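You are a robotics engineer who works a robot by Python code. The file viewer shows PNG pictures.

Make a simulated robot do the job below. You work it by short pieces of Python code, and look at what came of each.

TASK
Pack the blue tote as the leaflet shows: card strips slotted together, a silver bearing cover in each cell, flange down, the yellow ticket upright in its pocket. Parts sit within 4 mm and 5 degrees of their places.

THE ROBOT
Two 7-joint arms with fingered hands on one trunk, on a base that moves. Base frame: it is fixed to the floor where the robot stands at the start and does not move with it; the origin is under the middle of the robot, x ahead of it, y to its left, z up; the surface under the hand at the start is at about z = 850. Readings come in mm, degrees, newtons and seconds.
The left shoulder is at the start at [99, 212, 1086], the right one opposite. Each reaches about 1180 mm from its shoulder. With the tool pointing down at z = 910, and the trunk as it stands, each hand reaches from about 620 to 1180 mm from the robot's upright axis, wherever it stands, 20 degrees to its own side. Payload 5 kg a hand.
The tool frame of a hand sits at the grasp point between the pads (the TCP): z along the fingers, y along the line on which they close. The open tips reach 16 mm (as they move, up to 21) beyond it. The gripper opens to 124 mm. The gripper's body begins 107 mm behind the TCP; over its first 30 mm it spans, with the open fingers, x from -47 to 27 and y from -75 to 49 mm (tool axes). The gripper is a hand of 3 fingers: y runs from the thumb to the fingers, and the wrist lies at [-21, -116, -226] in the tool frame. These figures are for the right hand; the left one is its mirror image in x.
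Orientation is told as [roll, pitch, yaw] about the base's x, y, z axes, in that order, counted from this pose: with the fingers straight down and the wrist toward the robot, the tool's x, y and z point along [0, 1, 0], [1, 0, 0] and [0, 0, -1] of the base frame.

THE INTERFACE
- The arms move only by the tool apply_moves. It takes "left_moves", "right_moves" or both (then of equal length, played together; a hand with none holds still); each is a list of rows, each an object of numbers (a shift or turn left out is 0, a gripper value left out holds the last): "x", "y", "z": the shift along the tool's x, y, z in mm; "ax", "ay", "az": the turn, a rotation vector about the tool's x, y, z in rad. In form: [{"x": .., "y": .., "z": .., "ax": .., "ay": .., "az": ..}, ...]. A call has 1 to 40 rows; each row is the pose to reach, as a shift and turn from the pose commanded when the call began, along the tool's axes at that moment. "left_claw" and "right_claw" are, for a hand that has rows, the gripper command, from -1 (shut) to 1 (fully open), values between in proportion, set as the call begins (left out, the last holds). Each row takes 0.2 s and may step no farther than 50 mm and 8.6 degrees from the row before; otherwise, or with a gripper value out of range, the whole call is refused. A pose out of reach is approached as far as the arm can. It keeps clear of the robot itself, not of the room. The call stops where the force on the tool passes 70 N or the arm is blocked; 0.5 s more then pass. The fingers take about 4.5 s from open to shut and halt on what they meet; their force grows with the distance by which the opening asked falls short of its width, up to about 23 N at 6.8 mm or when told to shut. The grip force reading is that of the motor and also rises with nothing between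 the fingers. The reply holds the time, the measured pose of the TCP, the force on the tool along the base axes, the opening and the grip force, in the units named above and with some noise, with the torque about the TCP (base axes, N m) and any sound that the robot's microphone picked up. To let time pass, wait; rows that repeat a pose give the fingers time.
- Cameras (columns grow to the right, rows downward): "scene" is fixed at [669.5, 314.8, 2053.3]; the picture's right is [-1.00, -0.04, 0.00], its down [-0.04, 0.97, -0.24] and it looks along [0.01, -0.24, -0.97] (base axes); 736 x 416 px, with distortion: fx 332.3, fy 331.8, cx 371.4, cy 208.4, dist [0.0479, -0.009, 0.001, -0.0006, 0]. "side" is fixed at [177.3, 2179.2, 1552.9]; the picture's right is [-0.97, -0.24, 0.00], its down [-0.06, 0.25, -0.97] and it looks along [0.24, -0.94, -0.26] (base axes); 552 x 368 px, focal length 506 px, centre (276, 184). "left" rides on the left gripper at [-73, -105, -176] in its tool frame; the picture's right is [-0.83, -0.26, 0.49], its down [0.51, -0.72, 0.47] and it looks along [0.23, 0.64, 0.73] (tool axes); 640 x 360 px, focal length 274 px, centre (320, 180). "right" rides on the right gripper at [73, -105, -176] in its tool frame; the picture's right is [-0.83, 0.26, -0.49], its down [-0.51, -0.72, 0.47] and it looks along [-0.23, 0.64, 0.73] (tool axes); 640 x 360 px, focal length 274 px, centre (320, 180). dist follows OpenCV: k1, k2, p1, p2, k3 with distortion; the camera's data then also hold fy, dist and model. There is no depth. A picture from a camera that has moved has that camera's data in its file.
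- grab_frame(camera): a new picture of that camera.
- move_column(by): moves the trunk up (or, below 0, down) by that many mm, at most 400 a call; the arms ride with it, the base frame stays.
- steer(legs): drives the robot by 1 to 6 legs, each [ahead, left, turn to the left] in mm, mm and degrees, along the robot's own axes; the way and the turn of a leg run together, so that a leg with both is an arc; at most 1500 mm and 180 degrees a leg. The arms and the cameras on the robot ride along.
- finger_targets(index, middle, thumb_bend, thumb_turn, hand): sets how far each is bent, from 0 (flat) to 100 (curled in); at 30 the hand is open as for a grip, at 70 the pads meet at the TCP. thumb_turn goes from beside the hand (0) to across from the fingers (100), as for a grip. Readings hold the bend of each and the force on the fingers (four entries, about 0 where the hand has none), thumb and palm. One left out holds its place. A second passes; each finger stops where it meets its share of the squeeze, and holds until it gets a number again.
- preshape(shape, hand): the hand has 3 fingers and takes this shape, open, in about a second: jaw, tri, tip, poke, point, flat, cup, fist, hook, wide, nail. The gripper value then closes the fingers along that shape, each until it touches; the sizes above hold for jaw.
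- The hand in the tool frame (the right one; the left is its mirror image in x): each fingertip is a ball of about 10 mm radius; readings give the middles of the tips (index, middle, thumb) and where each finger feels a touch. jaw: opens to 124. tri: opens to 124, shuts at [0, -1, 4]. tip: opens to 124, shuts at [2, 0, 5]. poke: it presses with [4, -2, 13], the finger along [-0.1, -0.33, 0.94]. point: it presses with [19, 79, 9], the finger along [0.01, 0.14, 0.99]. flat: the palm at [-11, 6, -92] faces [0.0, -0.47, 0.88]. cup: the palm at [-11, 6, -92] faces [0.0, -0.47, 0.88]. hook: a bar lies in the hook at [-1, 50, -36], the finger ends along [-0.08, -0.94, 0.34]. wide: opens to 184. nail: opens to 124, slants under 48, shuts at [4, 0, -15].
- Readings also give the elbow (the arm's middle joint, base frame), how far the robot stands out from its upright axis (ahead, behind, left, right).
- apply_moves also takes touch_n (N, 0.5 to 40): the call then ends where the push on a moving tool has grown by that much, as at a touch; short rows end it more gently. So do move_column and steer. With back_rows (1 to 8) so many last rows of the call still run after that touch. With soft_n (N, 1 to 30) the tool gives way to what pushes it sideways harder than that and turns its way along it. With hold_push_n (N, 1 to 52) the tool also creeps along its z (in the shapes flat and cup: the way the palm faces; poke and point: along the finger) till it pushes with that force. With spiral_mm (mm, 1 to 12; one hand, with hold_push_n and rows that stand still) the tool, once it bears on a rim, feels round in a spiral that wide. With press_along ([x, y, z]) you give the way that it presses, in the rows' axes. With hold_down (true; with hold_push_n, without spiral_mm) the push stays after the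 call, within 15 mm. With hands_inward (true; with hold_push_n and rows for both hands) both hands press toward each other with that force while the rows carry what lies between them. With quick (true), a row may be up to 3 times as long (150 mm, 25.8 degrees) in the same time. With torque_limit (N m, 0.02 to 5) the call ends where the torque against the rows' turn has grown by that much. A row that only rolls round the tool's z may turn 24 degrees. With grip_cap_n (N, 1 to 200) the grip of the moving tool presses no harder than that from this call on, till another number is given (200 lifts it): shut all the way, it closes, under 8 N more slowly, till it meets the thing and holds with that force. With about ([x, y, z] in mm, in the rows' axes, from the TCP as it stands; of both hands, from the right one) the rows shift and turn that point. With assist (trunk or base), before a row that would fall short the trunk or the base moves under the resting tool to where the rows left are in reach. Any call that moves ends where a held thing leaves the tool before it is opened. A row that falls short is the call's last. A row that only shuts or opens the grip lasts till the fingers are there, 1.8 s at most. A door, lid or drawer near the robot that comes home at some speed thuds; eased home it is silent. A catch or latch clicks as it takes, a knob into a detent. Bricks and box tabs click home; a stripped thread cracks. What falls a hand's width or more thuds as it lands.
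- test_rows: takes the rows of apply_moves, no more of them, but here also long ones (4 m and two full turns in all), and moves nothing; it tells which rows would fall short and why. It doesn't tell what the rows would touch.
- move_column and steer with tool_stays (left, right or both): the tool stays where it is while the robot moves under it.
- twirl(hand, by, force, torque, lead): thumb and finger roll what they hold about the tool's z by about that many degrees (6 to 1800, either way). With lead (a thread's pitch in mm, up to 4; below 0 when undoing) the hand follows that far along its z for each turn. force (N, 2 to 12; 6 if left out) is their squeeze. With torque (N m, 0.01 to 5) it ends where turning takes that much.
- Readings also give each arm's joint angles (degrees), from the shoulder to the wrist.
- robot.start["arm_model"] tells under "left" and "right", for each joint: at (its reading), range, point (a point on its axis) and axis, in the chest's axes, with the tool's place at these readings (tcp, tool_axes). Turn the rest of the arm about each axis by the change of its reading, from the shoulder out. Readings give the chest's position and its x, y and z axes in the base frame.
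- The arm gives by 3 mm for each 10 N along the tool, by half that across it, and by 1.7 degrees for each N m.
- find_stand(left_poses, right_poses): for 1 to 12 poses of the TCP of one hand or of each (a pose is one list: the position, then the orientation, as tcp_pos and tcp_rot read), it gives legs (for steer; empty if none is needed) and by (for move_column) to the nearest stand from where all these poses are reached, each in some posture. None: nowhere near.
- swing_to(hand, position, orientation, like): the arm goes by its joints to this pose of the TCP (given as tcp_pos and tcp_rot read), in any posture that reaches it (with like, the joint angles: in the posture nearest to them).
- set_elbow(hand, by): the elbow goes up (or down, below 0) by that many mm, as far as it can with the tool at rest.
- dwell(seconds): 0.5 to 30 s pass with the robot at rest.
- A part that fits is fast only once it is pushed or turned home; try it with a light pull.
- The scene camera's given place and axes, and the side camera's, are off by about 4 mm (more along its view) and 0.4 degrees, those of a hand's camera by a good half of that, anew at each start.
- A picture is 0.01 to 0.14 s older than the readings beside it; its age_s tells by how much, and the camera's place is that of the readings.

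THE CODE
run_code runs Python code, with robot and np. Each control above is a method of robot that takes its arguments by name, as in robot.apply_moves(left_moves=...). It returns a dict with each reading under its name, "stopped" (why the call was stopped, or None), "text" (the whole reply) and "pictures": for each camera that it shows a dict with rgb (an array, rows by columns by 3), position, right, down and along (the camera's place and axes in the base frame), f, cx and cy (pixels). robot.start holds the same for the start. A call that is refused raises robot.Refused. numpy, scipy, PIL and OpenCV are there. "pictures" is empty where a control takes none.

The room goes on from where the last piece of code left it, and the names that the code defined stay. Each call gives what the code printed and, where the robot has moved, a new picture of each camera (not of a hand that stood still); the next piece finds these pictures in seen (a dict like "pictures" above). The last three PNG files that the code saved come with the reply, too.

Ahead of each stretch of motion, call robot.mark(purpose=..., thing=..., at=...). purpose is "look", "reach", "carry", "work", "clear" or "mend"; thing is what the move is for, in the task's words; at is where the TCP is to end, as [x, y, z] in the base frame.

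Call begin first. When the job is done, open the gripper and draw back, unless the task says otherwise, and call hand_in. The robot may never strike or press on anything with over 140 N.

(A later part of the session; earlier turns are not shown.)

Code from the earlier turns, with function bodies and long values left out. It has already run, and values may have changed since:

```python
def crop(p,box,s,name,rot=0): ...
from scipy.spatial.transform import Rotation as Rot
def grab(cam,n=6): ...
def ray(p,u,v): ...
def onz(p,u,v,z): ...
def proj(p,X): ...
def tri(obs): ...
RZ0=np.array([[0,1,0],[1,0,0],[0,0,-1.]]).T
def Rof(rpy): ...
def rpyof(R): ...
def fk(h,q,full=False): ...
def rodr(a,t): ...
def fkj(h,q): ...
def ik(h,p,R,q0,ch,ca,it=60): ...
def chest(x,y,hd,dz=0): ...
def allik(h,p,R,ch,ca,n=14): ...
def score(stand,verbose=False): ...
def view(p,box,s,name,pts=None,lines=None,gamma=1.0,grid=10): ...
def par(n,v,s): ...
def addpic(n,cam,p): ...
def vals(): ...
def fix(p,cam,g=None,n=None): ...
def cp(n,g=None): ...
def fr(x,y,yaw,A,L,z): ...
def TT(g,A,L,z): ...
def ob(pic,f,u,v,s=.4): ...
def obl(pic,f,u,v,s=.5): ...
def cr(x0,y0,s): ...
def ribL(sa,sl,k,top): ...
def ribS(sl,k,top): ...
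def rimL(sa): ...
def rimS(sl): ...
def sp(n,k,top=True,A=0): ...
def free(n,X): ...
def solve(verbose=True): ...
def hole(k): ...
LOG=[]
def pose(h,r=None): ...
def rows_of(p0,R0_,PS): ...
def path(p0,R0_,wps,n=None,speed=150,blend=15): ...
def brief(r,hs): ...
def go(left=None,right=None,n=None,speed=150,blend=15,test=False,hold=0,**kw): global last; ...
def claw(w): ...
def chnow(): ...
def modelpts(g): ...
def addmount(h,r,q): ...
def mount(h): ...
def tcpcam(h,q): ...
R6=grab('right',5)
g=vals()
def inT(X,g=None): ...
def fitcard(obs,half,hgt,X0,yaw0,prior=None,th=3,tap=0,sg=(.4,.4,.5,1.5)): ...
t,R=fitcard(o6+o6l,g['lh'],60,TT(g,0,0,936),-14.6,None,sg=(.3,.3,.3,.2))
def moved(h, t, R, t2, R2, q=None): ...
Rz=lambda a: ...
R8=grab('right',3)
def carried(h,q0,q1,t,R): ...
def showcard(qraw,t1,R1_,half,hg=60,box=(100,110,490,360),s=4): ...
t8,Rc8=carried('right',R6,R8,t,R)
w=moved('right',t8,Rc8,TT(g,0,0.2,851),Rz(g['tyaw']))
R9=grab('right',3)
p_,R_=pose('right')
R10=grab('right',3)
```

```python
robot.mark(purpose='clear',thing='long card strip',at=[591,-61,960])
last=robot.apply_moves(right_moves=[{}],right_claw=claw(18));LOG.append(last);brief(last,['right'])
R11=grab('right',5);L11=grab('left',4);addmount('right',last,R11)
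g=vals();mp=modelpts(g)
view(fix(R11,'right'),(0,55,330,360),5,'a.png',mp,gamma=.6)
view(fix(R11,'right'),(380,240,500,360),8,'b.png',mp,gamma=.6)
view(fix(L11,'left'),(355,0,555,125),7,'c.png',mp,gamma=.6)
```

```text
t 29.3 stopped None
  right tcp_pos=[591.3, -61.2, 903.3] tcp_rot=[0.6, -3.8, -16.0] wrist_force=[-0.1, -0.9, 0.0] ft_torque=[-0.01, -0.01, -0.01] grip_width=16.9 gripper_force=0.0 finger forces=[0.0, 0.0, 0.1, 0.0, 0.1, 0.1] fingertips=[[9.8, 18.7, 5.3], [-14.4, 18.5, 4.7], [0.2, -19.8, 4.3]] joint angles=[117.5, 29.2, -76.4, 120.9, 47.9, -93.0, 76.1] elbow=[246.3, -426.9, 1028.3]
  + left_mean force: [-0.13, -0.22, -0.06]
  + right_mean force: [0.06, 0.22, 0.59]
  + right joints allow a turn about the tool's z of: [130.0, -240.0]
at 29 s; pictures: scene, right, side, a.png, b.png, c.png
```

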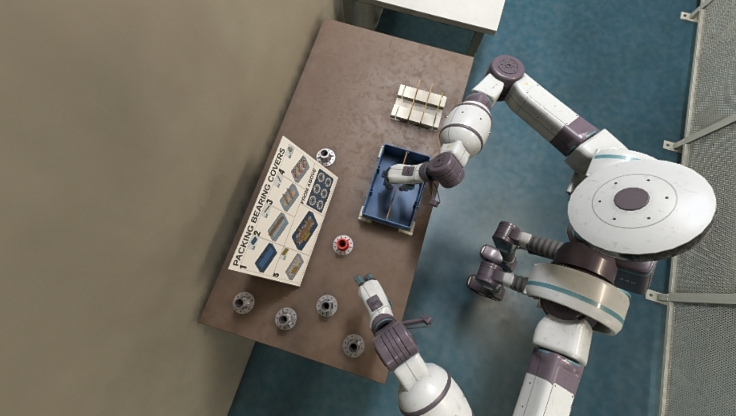

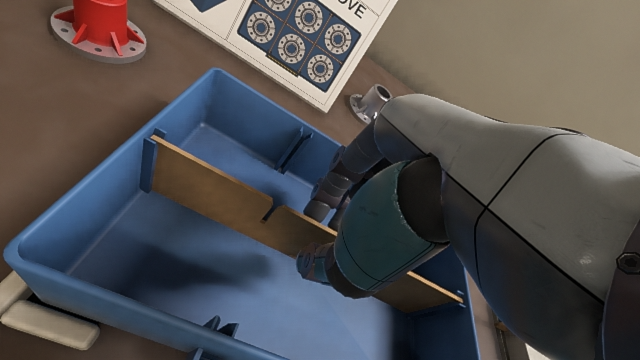

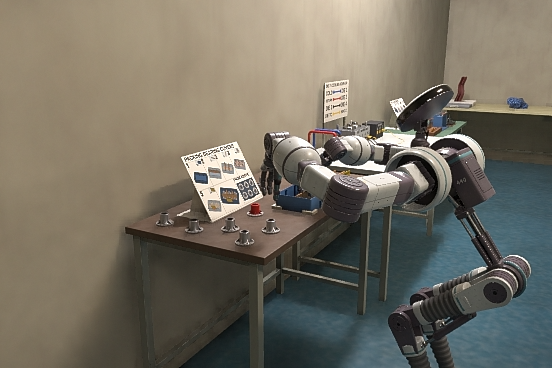

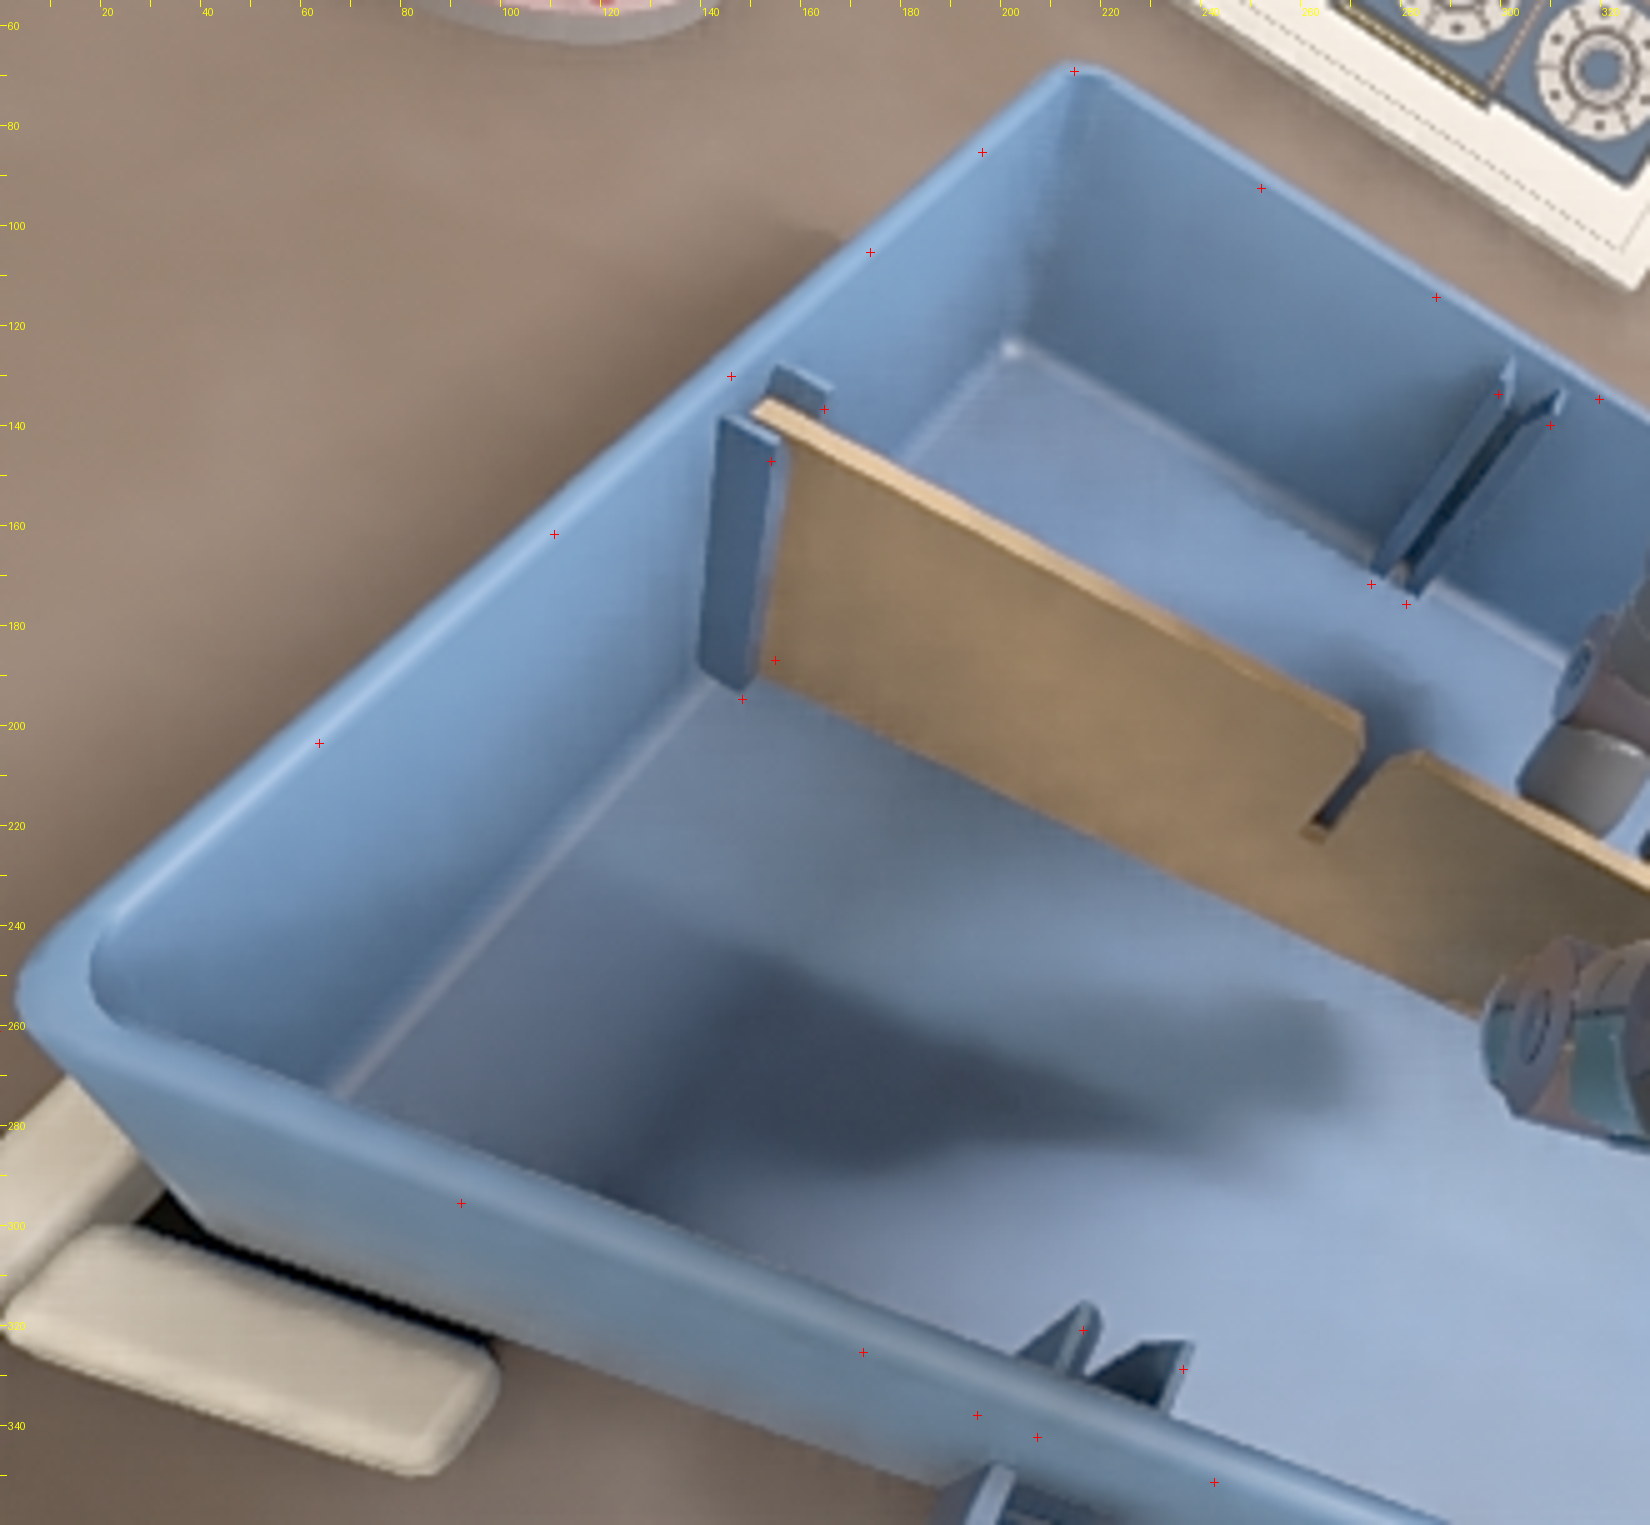

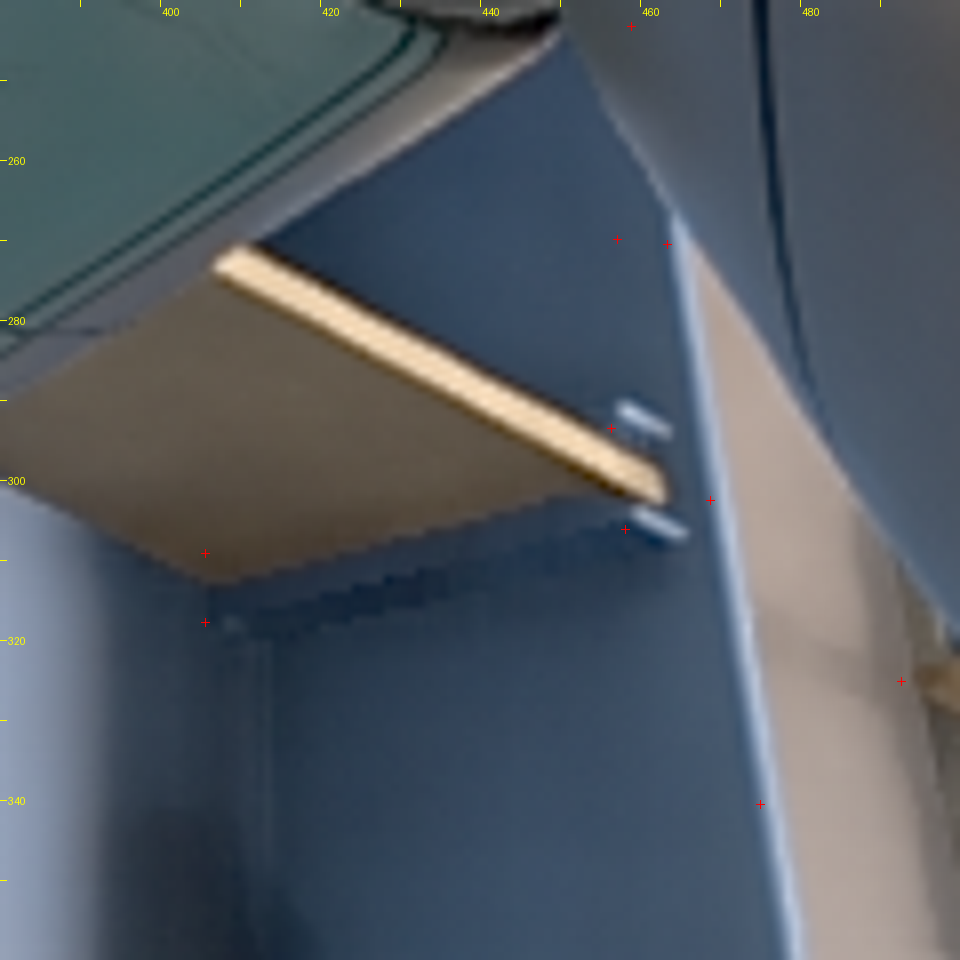

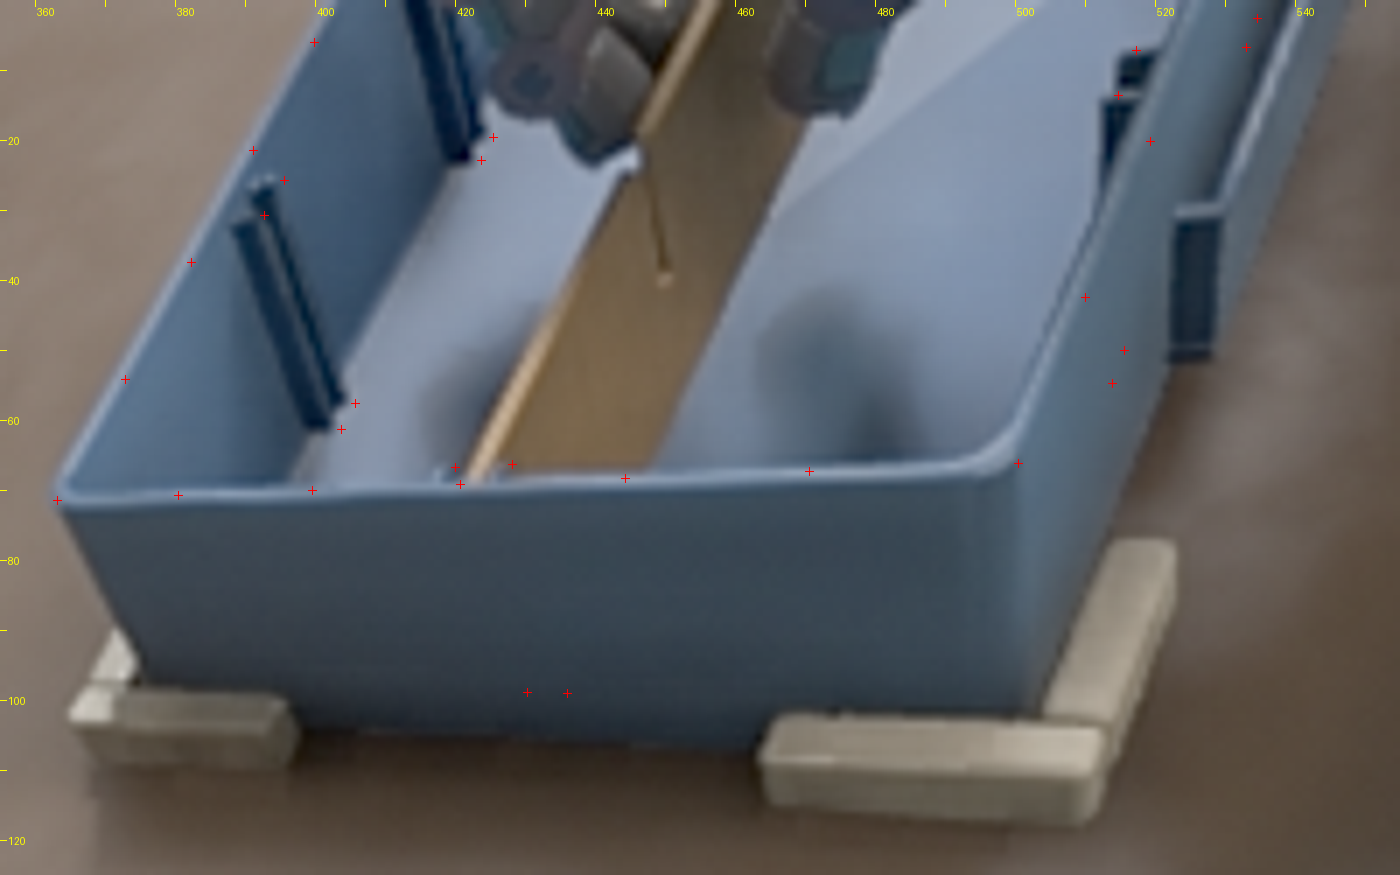

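```python
EP=[0]
def newepoch():
    g=cur();EP[0]+=1;k=EP[0]
    par(f'tx.{k}',g['tx'],5);par(f'ty.{k}',g['ty'],5);par(f'tyaw.{k}',g['tyaw'],2)
class Sub:
    def __init__(s,g,k): s.g=g;s.k=k
    def __getitem__(s,n): return s.g[f'{n}.{s.k}'] if (s.k and n in('tx','ty','tyaw')) else s.g[n]
def E(f):
    k=EP[0];return lambda g:f(Sub(g,k))
def cur():
    g=vals();s=Sub(g,EP[0]);return g|{n:s[n] for n in('tx','ty','tyaw')}
def inT(X,g=None):
    g=g or cur();return Rot.from_euler('z',-g['tyaw'],degrees=True).apply(np.array(X)-[g['tx'],g['ty'],0])
newepoch();addpic('R11','right',R11);addpic('L11','left',L11)
c=cr(0,55,5)
for f,uv in [(ribS(1,-1,1),(779,440)),(ribS(1,1,1),(832,387)),(ribS(1,-1,0),(750,684)),(ribL(1,1,1,1),(1506,379)),(ribL(1,1,-1,1),(1558,412)),(ribL(1,1,1,0),(1377,573)),(ribL(1,1,-1,0),(1413,594)),(ribL(-1,1,1,1),(1093,1305)),(ribL(-1,1,-1,1),(1191,1345))]: ob('R11',E(f),*c(*uv))
for f,uv in [(rimL(1),(1300,195)),(rimL(1),(1600,385)),(rimS(1),(950,160)),(rimS(1),(320,718)),(rimL(-1),(460,1168)),(rimL(-1),(1215,1450))]: obl('R11',E(f),*c(*uv),s=.7)
c=cr(380,240,8)
for f,uv in [(ribS(-1,1,1),(618,406)),(ribS(-1,-1,1),(634,511))]: ob('R11',E(f),*c(*uv))
for f,uv in [(rimS(-1),(690,300)),(rimS(-1),(787,900))]: obl('R11',E(f),*c(*uv))
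c=cr(355,0,7)
for f,uv in [(ribL(1,1,1,1),(252,216)),(ribL(1,1,-1,1),(272,180)),(ribL(1,1,1,0),(331,429)),(ribL(1,1,-1,0),(345,403)),(ribL(1,-1,1,0),(471,161)),(ribL(1,-1,-1,0),(484,137)),(ribL(-1,1,1,1),(1103,95)),(ribL(-1,1,-1,1),(1121,50)),(lambda g:TT(g,-g['pA'],g['pL'],g['pz']),(1220,209))]: ob('L11',E(f),*c(*uv))
for f,uv in [(rimL(1),(160,295)),(rimL(1),(295,55)),(rimS(1),(200,497)),(rimS(1),(900,468)),(rimL(-1),(1068,300)),(rimL(-1),(1175,50))]: obl('L11',E(f),*c(*uv))
solve();g=cur()
print('long strip ends',inT(onz(cp('R11'),758/5,55+404/5,g['zf']+60)),inT(onz(cp('R11'),380+665/8,240+490/8,g['zf']+60)),'slot',inT(onz(cp('R11'),1311/5,55+838/5,g['zf']+29.5)))
```

```text
left0 0.03±0.89; left1 -0.71±0.93; left2 0.41±1.09; left3 0.03±0.08; left4 0.04±0.08; left5 0.03±0.09; right0 -1.12±0.99; right1 -0.99±1.00; right2 3.07±1.06; right3 0.05±0.09; right4 0.14±0.07; right5 0.01±0.07; scene0 -0.39±4.44; scene1 -0.99±4.46; scene2 1.64±4.90; scene3 -0.08±0.20; scene4 -0.12±0.22; scene5 -0.06±0.34; side0 0.00±5.00; side1 -0.00±5.00; side2 0.00±5.00; side3 0.00±0.40; side4 0.00±0.40; side5 -0.00±0.40; tx 591.52±0.77; ty -61.79±0.72; tyaw -14.73±0.08; hw 88.10±0.17; hl 137.79±0.23; zr 919.53±1.19; zf 854.05±1.22; zt 915.45±1.18; rd 8.71±0.11; rt 5.42±0.07; rb 4.21±0.11; cs 45.65±0.12; pA 96.31±0.25; pL 48.33±0.25; pz 888.97±1.25; lx 584.19±1.05; ly -421.67±0.99; lyaw -14.77±0.12; lh 135.29±0.29; sz 916.21±1.23; sb 856.10±1.28; 1x 535.96±1.03; 1y -408.69±0.96; 1yaw -14.76±0.13; 2x 487.58±1.02; 2y -395.92±0.96; 2yaw -14.69±0.19; ch 85.15±0.19; kx 443.64±1.66; ky -384.36±0.99; kyaw -14.45±0.44; kh 44.69±0.68; kz 934.45±5.01; ft#0 865.82±1.00; ft#1 -179.23±0.91; ft#2 897.70±1.31; fang 40.85±0.35; hr 28.90±0.14; hz 857.36±1.31; tx.1 593.46±0.99; ty.1 -61.48±1.00; tyaw.1 -14.78±0.11
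rms 0.6469598579660086 [(119, 'R6', array([-3.4, -0.7])), (152, 'R11', array([-2.2]))]
long strip ends [ -1.15 134.39 914.05] [  -0.41 -136.4   914.05] slot [ -2.01  44.78 883.55]
at 29 s; pictures: none, as the robot has not moved
```

```python
print('block top',tri([(cp('R3'),100+577/5,150+401/5),(cp('R1'),80+432/6,120+290/6)]))
Rgrip=Rz(-1.1)@Rot.from_euler('y',-4.0,degrees=True).as_matrix()@RZ0   # tool axes in the card's frame
def grasp_card(n,L,z): return fr(g[n+'x'],g[n+'y'],g[n+'yaw'],-2.5,L,z),Rz(g[n+'yaw'])@Rgrip
gp,gR=grasp_card('1',39,905.5);print(gp,rpyof(gR))
p_,R_=pose('right')
robot.mark(purpose='reach',thing='first cross strip',at=gp.tolist())
go(right=[(p_+[0,0,68],None),(gp+[0,0,68],gR),(gp+[0,0,32],gR)],n=16,blend=16)
R12=grab('right',4);addmount('right',last,R12)
view(fix(R12,'right'),(130,150,480,360),4,'a.png',modelpts(g),gamma=.7)
```

```text
block top (array([ 599.69, -353.63,  877.43]), [np.float64(0.015303323207562397), np.float64(0.01530332320738844)])
[ 543.48 -370.34  905.5 ] [ -0.    -4.   -15.86]
t 33.0 stopped None
  right tcp_pos=[545.1, -368.7, 937.3] tcp_rot=[0.0, -4.1, -15.9] wrist_force=[-0.3, 0.6, -1.0] ft_torque=[-0.01, 0.01, 0.0] grip_width=17.3 gripper_force=0.2 finger forces=[0.0, 0.0, 0.0, 0.0, 0.0, 0.0] fingertips=[[7.7, 18.2, 4.5], [-14.4, 18.5, 4.7], [0.2, -19.8, 4.3]] joint angles=[114.4, 59.0, -66.7, 114.5, 61.1, -74.6, 45.2] elbow=[22.7, -528.0, 1043.8]
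  + right joints allow a turn about the tool's z of: [130.0, -200.0]
at 33 s; pictures: scene, right, side, a.png
```

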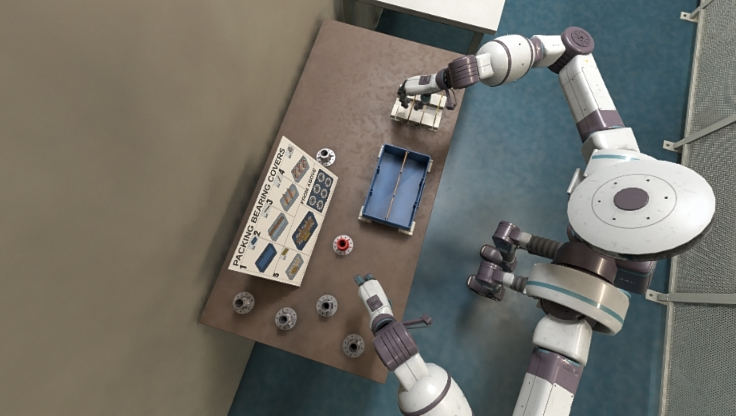

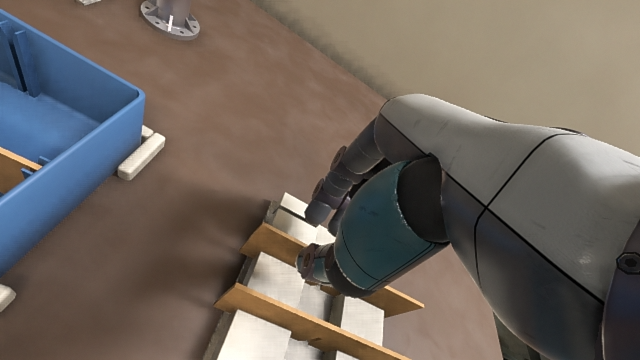

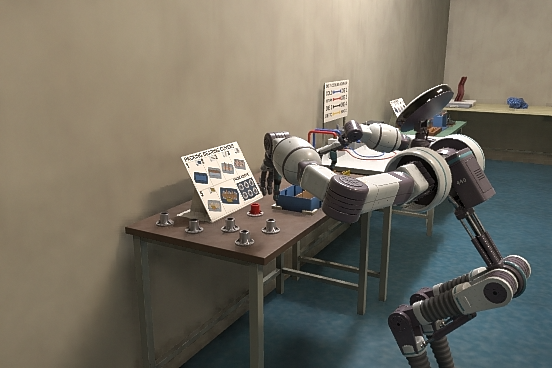

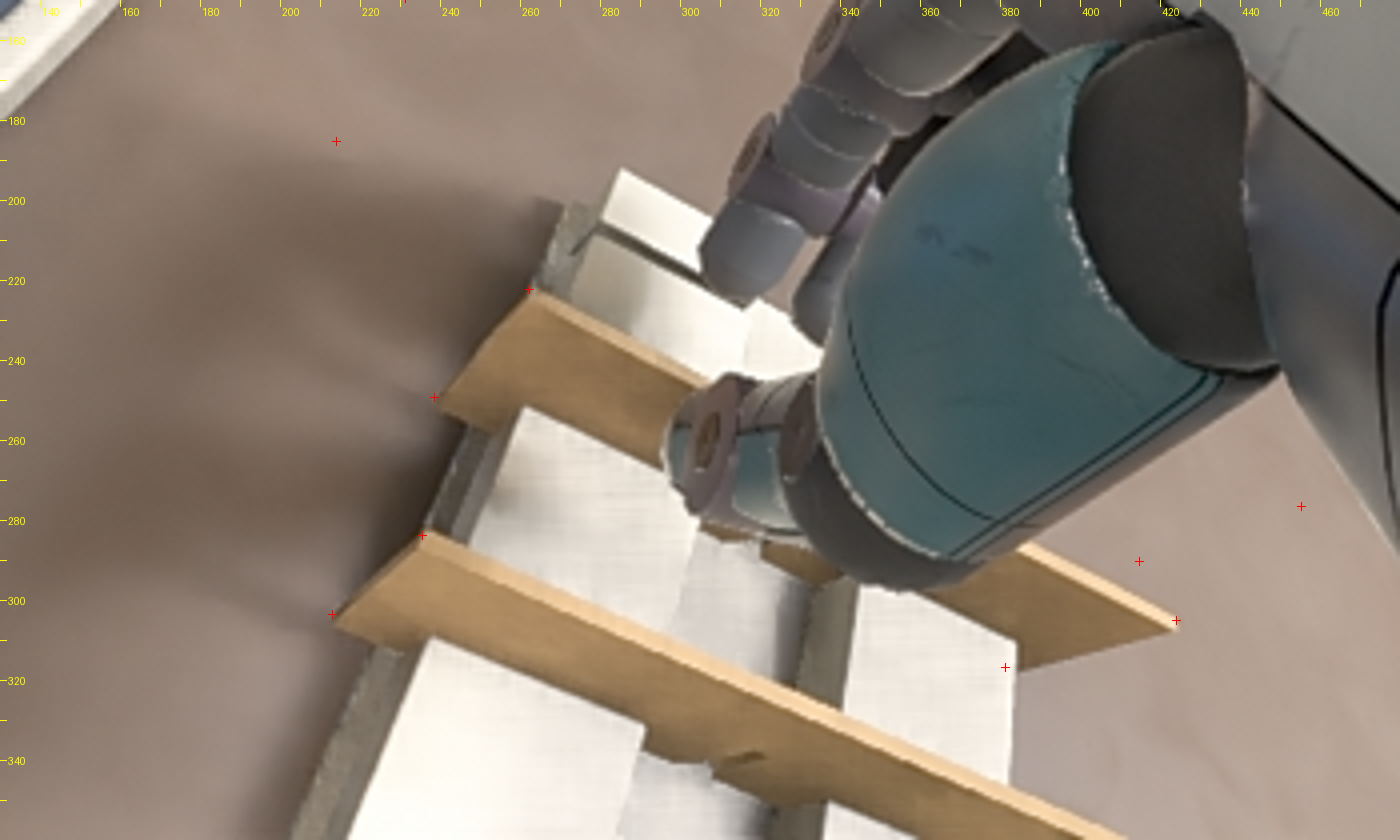

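```python
go(right=[(gp,gR)],n=5,touch_n=4)
if last['stopped'] is None:
    last=robot.apply_moves(right_moves=[{}],right_claw=-1,grip_cap_n=13);LOG.append(last);brief(last,['right'])
R13=grab('right',3);addmount('right',last,R13)
view(fix(R13,'right'),(130,150,480,360),4,'a.png',modelpts(g),gamma=.7)
g=cur()
def card_target(n,L,zb):
    t0=fr(g[n+'x'],g[n+'y'],g[n+'yaw'],0,0,g['sb']);return moved('right',t0,Rz(g[n+'yaw']),TT(g,0,L,zb),Rz(g['tyaw']+90))
p_,R_=pose('right')
W=[(p_+[0,0,105],None),card_target('1',g['cs'],961),card_target('1',g['cs'],933)]
go(right=W+[card_target('1',g['cs'],853)],n=30,test=True)
```

```text
t 34.8 stopped None
  right tcp_pos=[543.9, -369.6, 904.7] tcp_rot=[0.0, -4.1, -15.9] wrist_force=[0.2, 0.1, -0.5] ft_torque=[0.03, -0.01, 0.03] grip_width=17.3 gripper_force=0.0 finger forces=[0.0, 0.0, 0.0, 0.0, 0.1, 0.1] fingertips=[[7.7, 18.2, 4.5], [-14.4, 18.5, 4.7], [0.2, -19.8, 4.3]] joint angles=[111.9, 59.7, -68.1, 115.0, 58.7, -71.8, 46.1] elbow=[12.9, -530.2, 1031.8]
  + right joints allow a turn about the tool's z of: [130.0, -210.0]
t 36.3 stopped None
  right tcp_pos=[543.8, -369.6, 904.6] tcp_rot=[0.0, -4.1, -15.9] wrist_force=[0.2, -0.2, 0.1] ft_torque=[0.02, 0.0, 0.04] grip_width=0.1 gripper_force=13.0 finger forces=[7.4, 4.1, 0.0, 0.0, 11.3, 0.0] fingertips=[[8.9, 9.2, 5.2], [-14.6, 9.7, 4.4], [0.3, -8.8, 2.8]] joint angles=[111.9, 59.7, -68.1, 115.0, 58.7, -71.9, 46.1] elbow=[12.9, -530.2, 1031.8]
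  + left_mean force: [-0.03, -0.17, 0.02]
  + right_mean force: [-0.18, 0.16, 0.04]
  + right_touch: [[9.7, 1.1, 4.0], [-16.6, 3.7, 3.0], [1.3, -1.1, 4.8]]
  + right joints allow a turn about the tool's z of: [130.0, -210.0]
every row is in reach
right fingertips at the last pose, as now bent (base frame): [[557.0, 0.0, 897.0], [580.0, -5.0, 898.0], [561.0, -20.0, 898.0]]
at 36 s; pictures: scene, right, side, a.png
```

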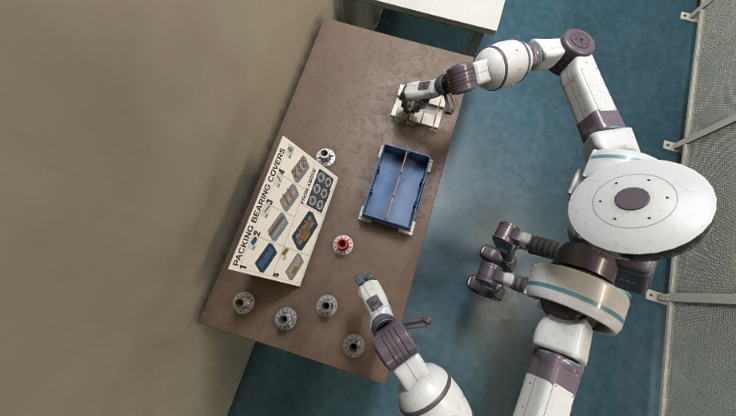

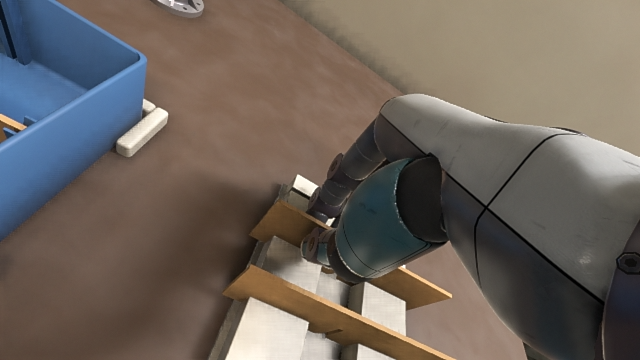

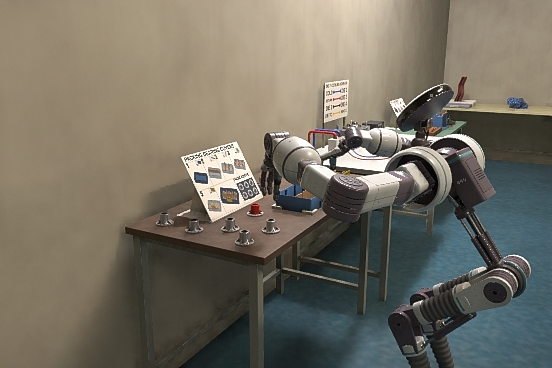

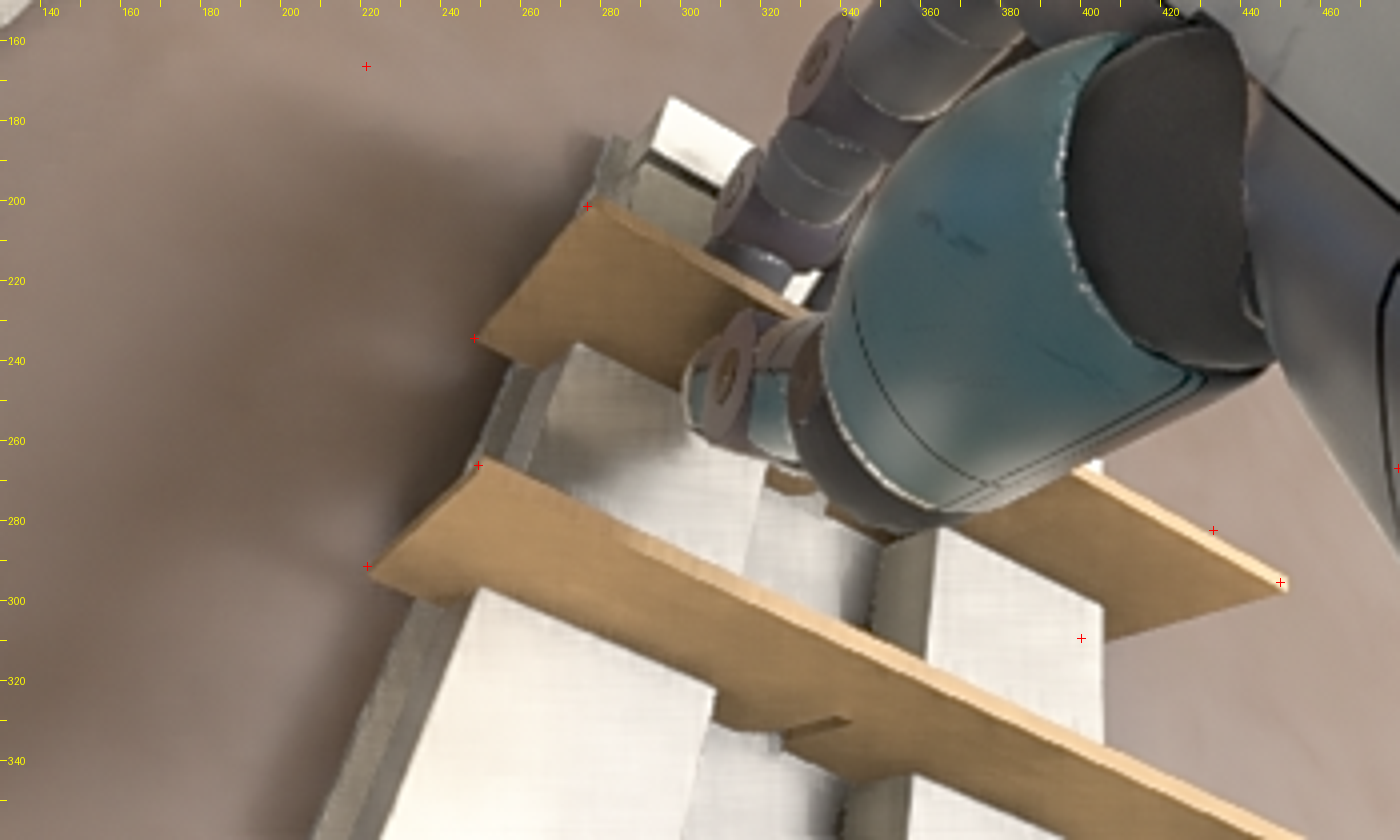

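```python
robot.mark(purpose='carry',thing='first cross strip',at=card_target('1',g['cs'],854)[0].tolist())
go(right=W,n=22,blend=16)
R14=grab('right',5);L14=grab('left',4);addmount('right',last,R14)
t14,Rc14=carried('right',R13,R14,fr(g['1x'],g['1y'],g['1yaw'],0,0,g['sb']),Rz(g['1yaw']))
def cardpts(t,R,half,hg=60,As=(-1.5,1.5)): return [t+R@[A,k*half,z] for A in As for k in (1,-1) for z in (0,hg)]
mp=modelpts(g)[16:]+cardpts(t14,Rc14,g['ch'])
view(fix(R14,'right'),(190,160,480,360),5.5,'a.png',mp,gamma=.7)
view(fix(R14,'right'),(100,60,540,360),3.5,'b.png',mp,gamma=.7)
view(fix(L14,'left'),(355,0,555,85),7,'c.png',mp,gamma=.6)
```

```text
t 41.0 stopped None
  right tcp_pos=[562.1, -9.5, 982.4] tcp_rot=[0.0, -4.0, 74.4] wrist_force=[0.7, -0.4, -0.5] ft_torque=[0.03, -0.04, 0.01] grip_width=0.1 gripper_force=12.9 finger forces=[8.3, 3.8, 0.1, 0.0, 12.1, 0.0] fingertips=[[8.1, 9.0, 4.2], [-16.5, 10.1, 3.5], [0.3, -8.8, 2.8]] joint angles=[115.9, 28.0, -63.0, 104.4, 103.6, -76.2, -24.7] elbow=[251.4, -417.8, 1024.6]
  + right_touch: [[7.9, 2.2, 4.3], [-16.1, 2.1, 3.7], [-0.2, -0.9, 4.0]]
  + right joints allow a turn about the tool's z of: [200.0, -150.0]
at 41 s; pictures: scene, right, side, a.png, b.png, c.png
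```

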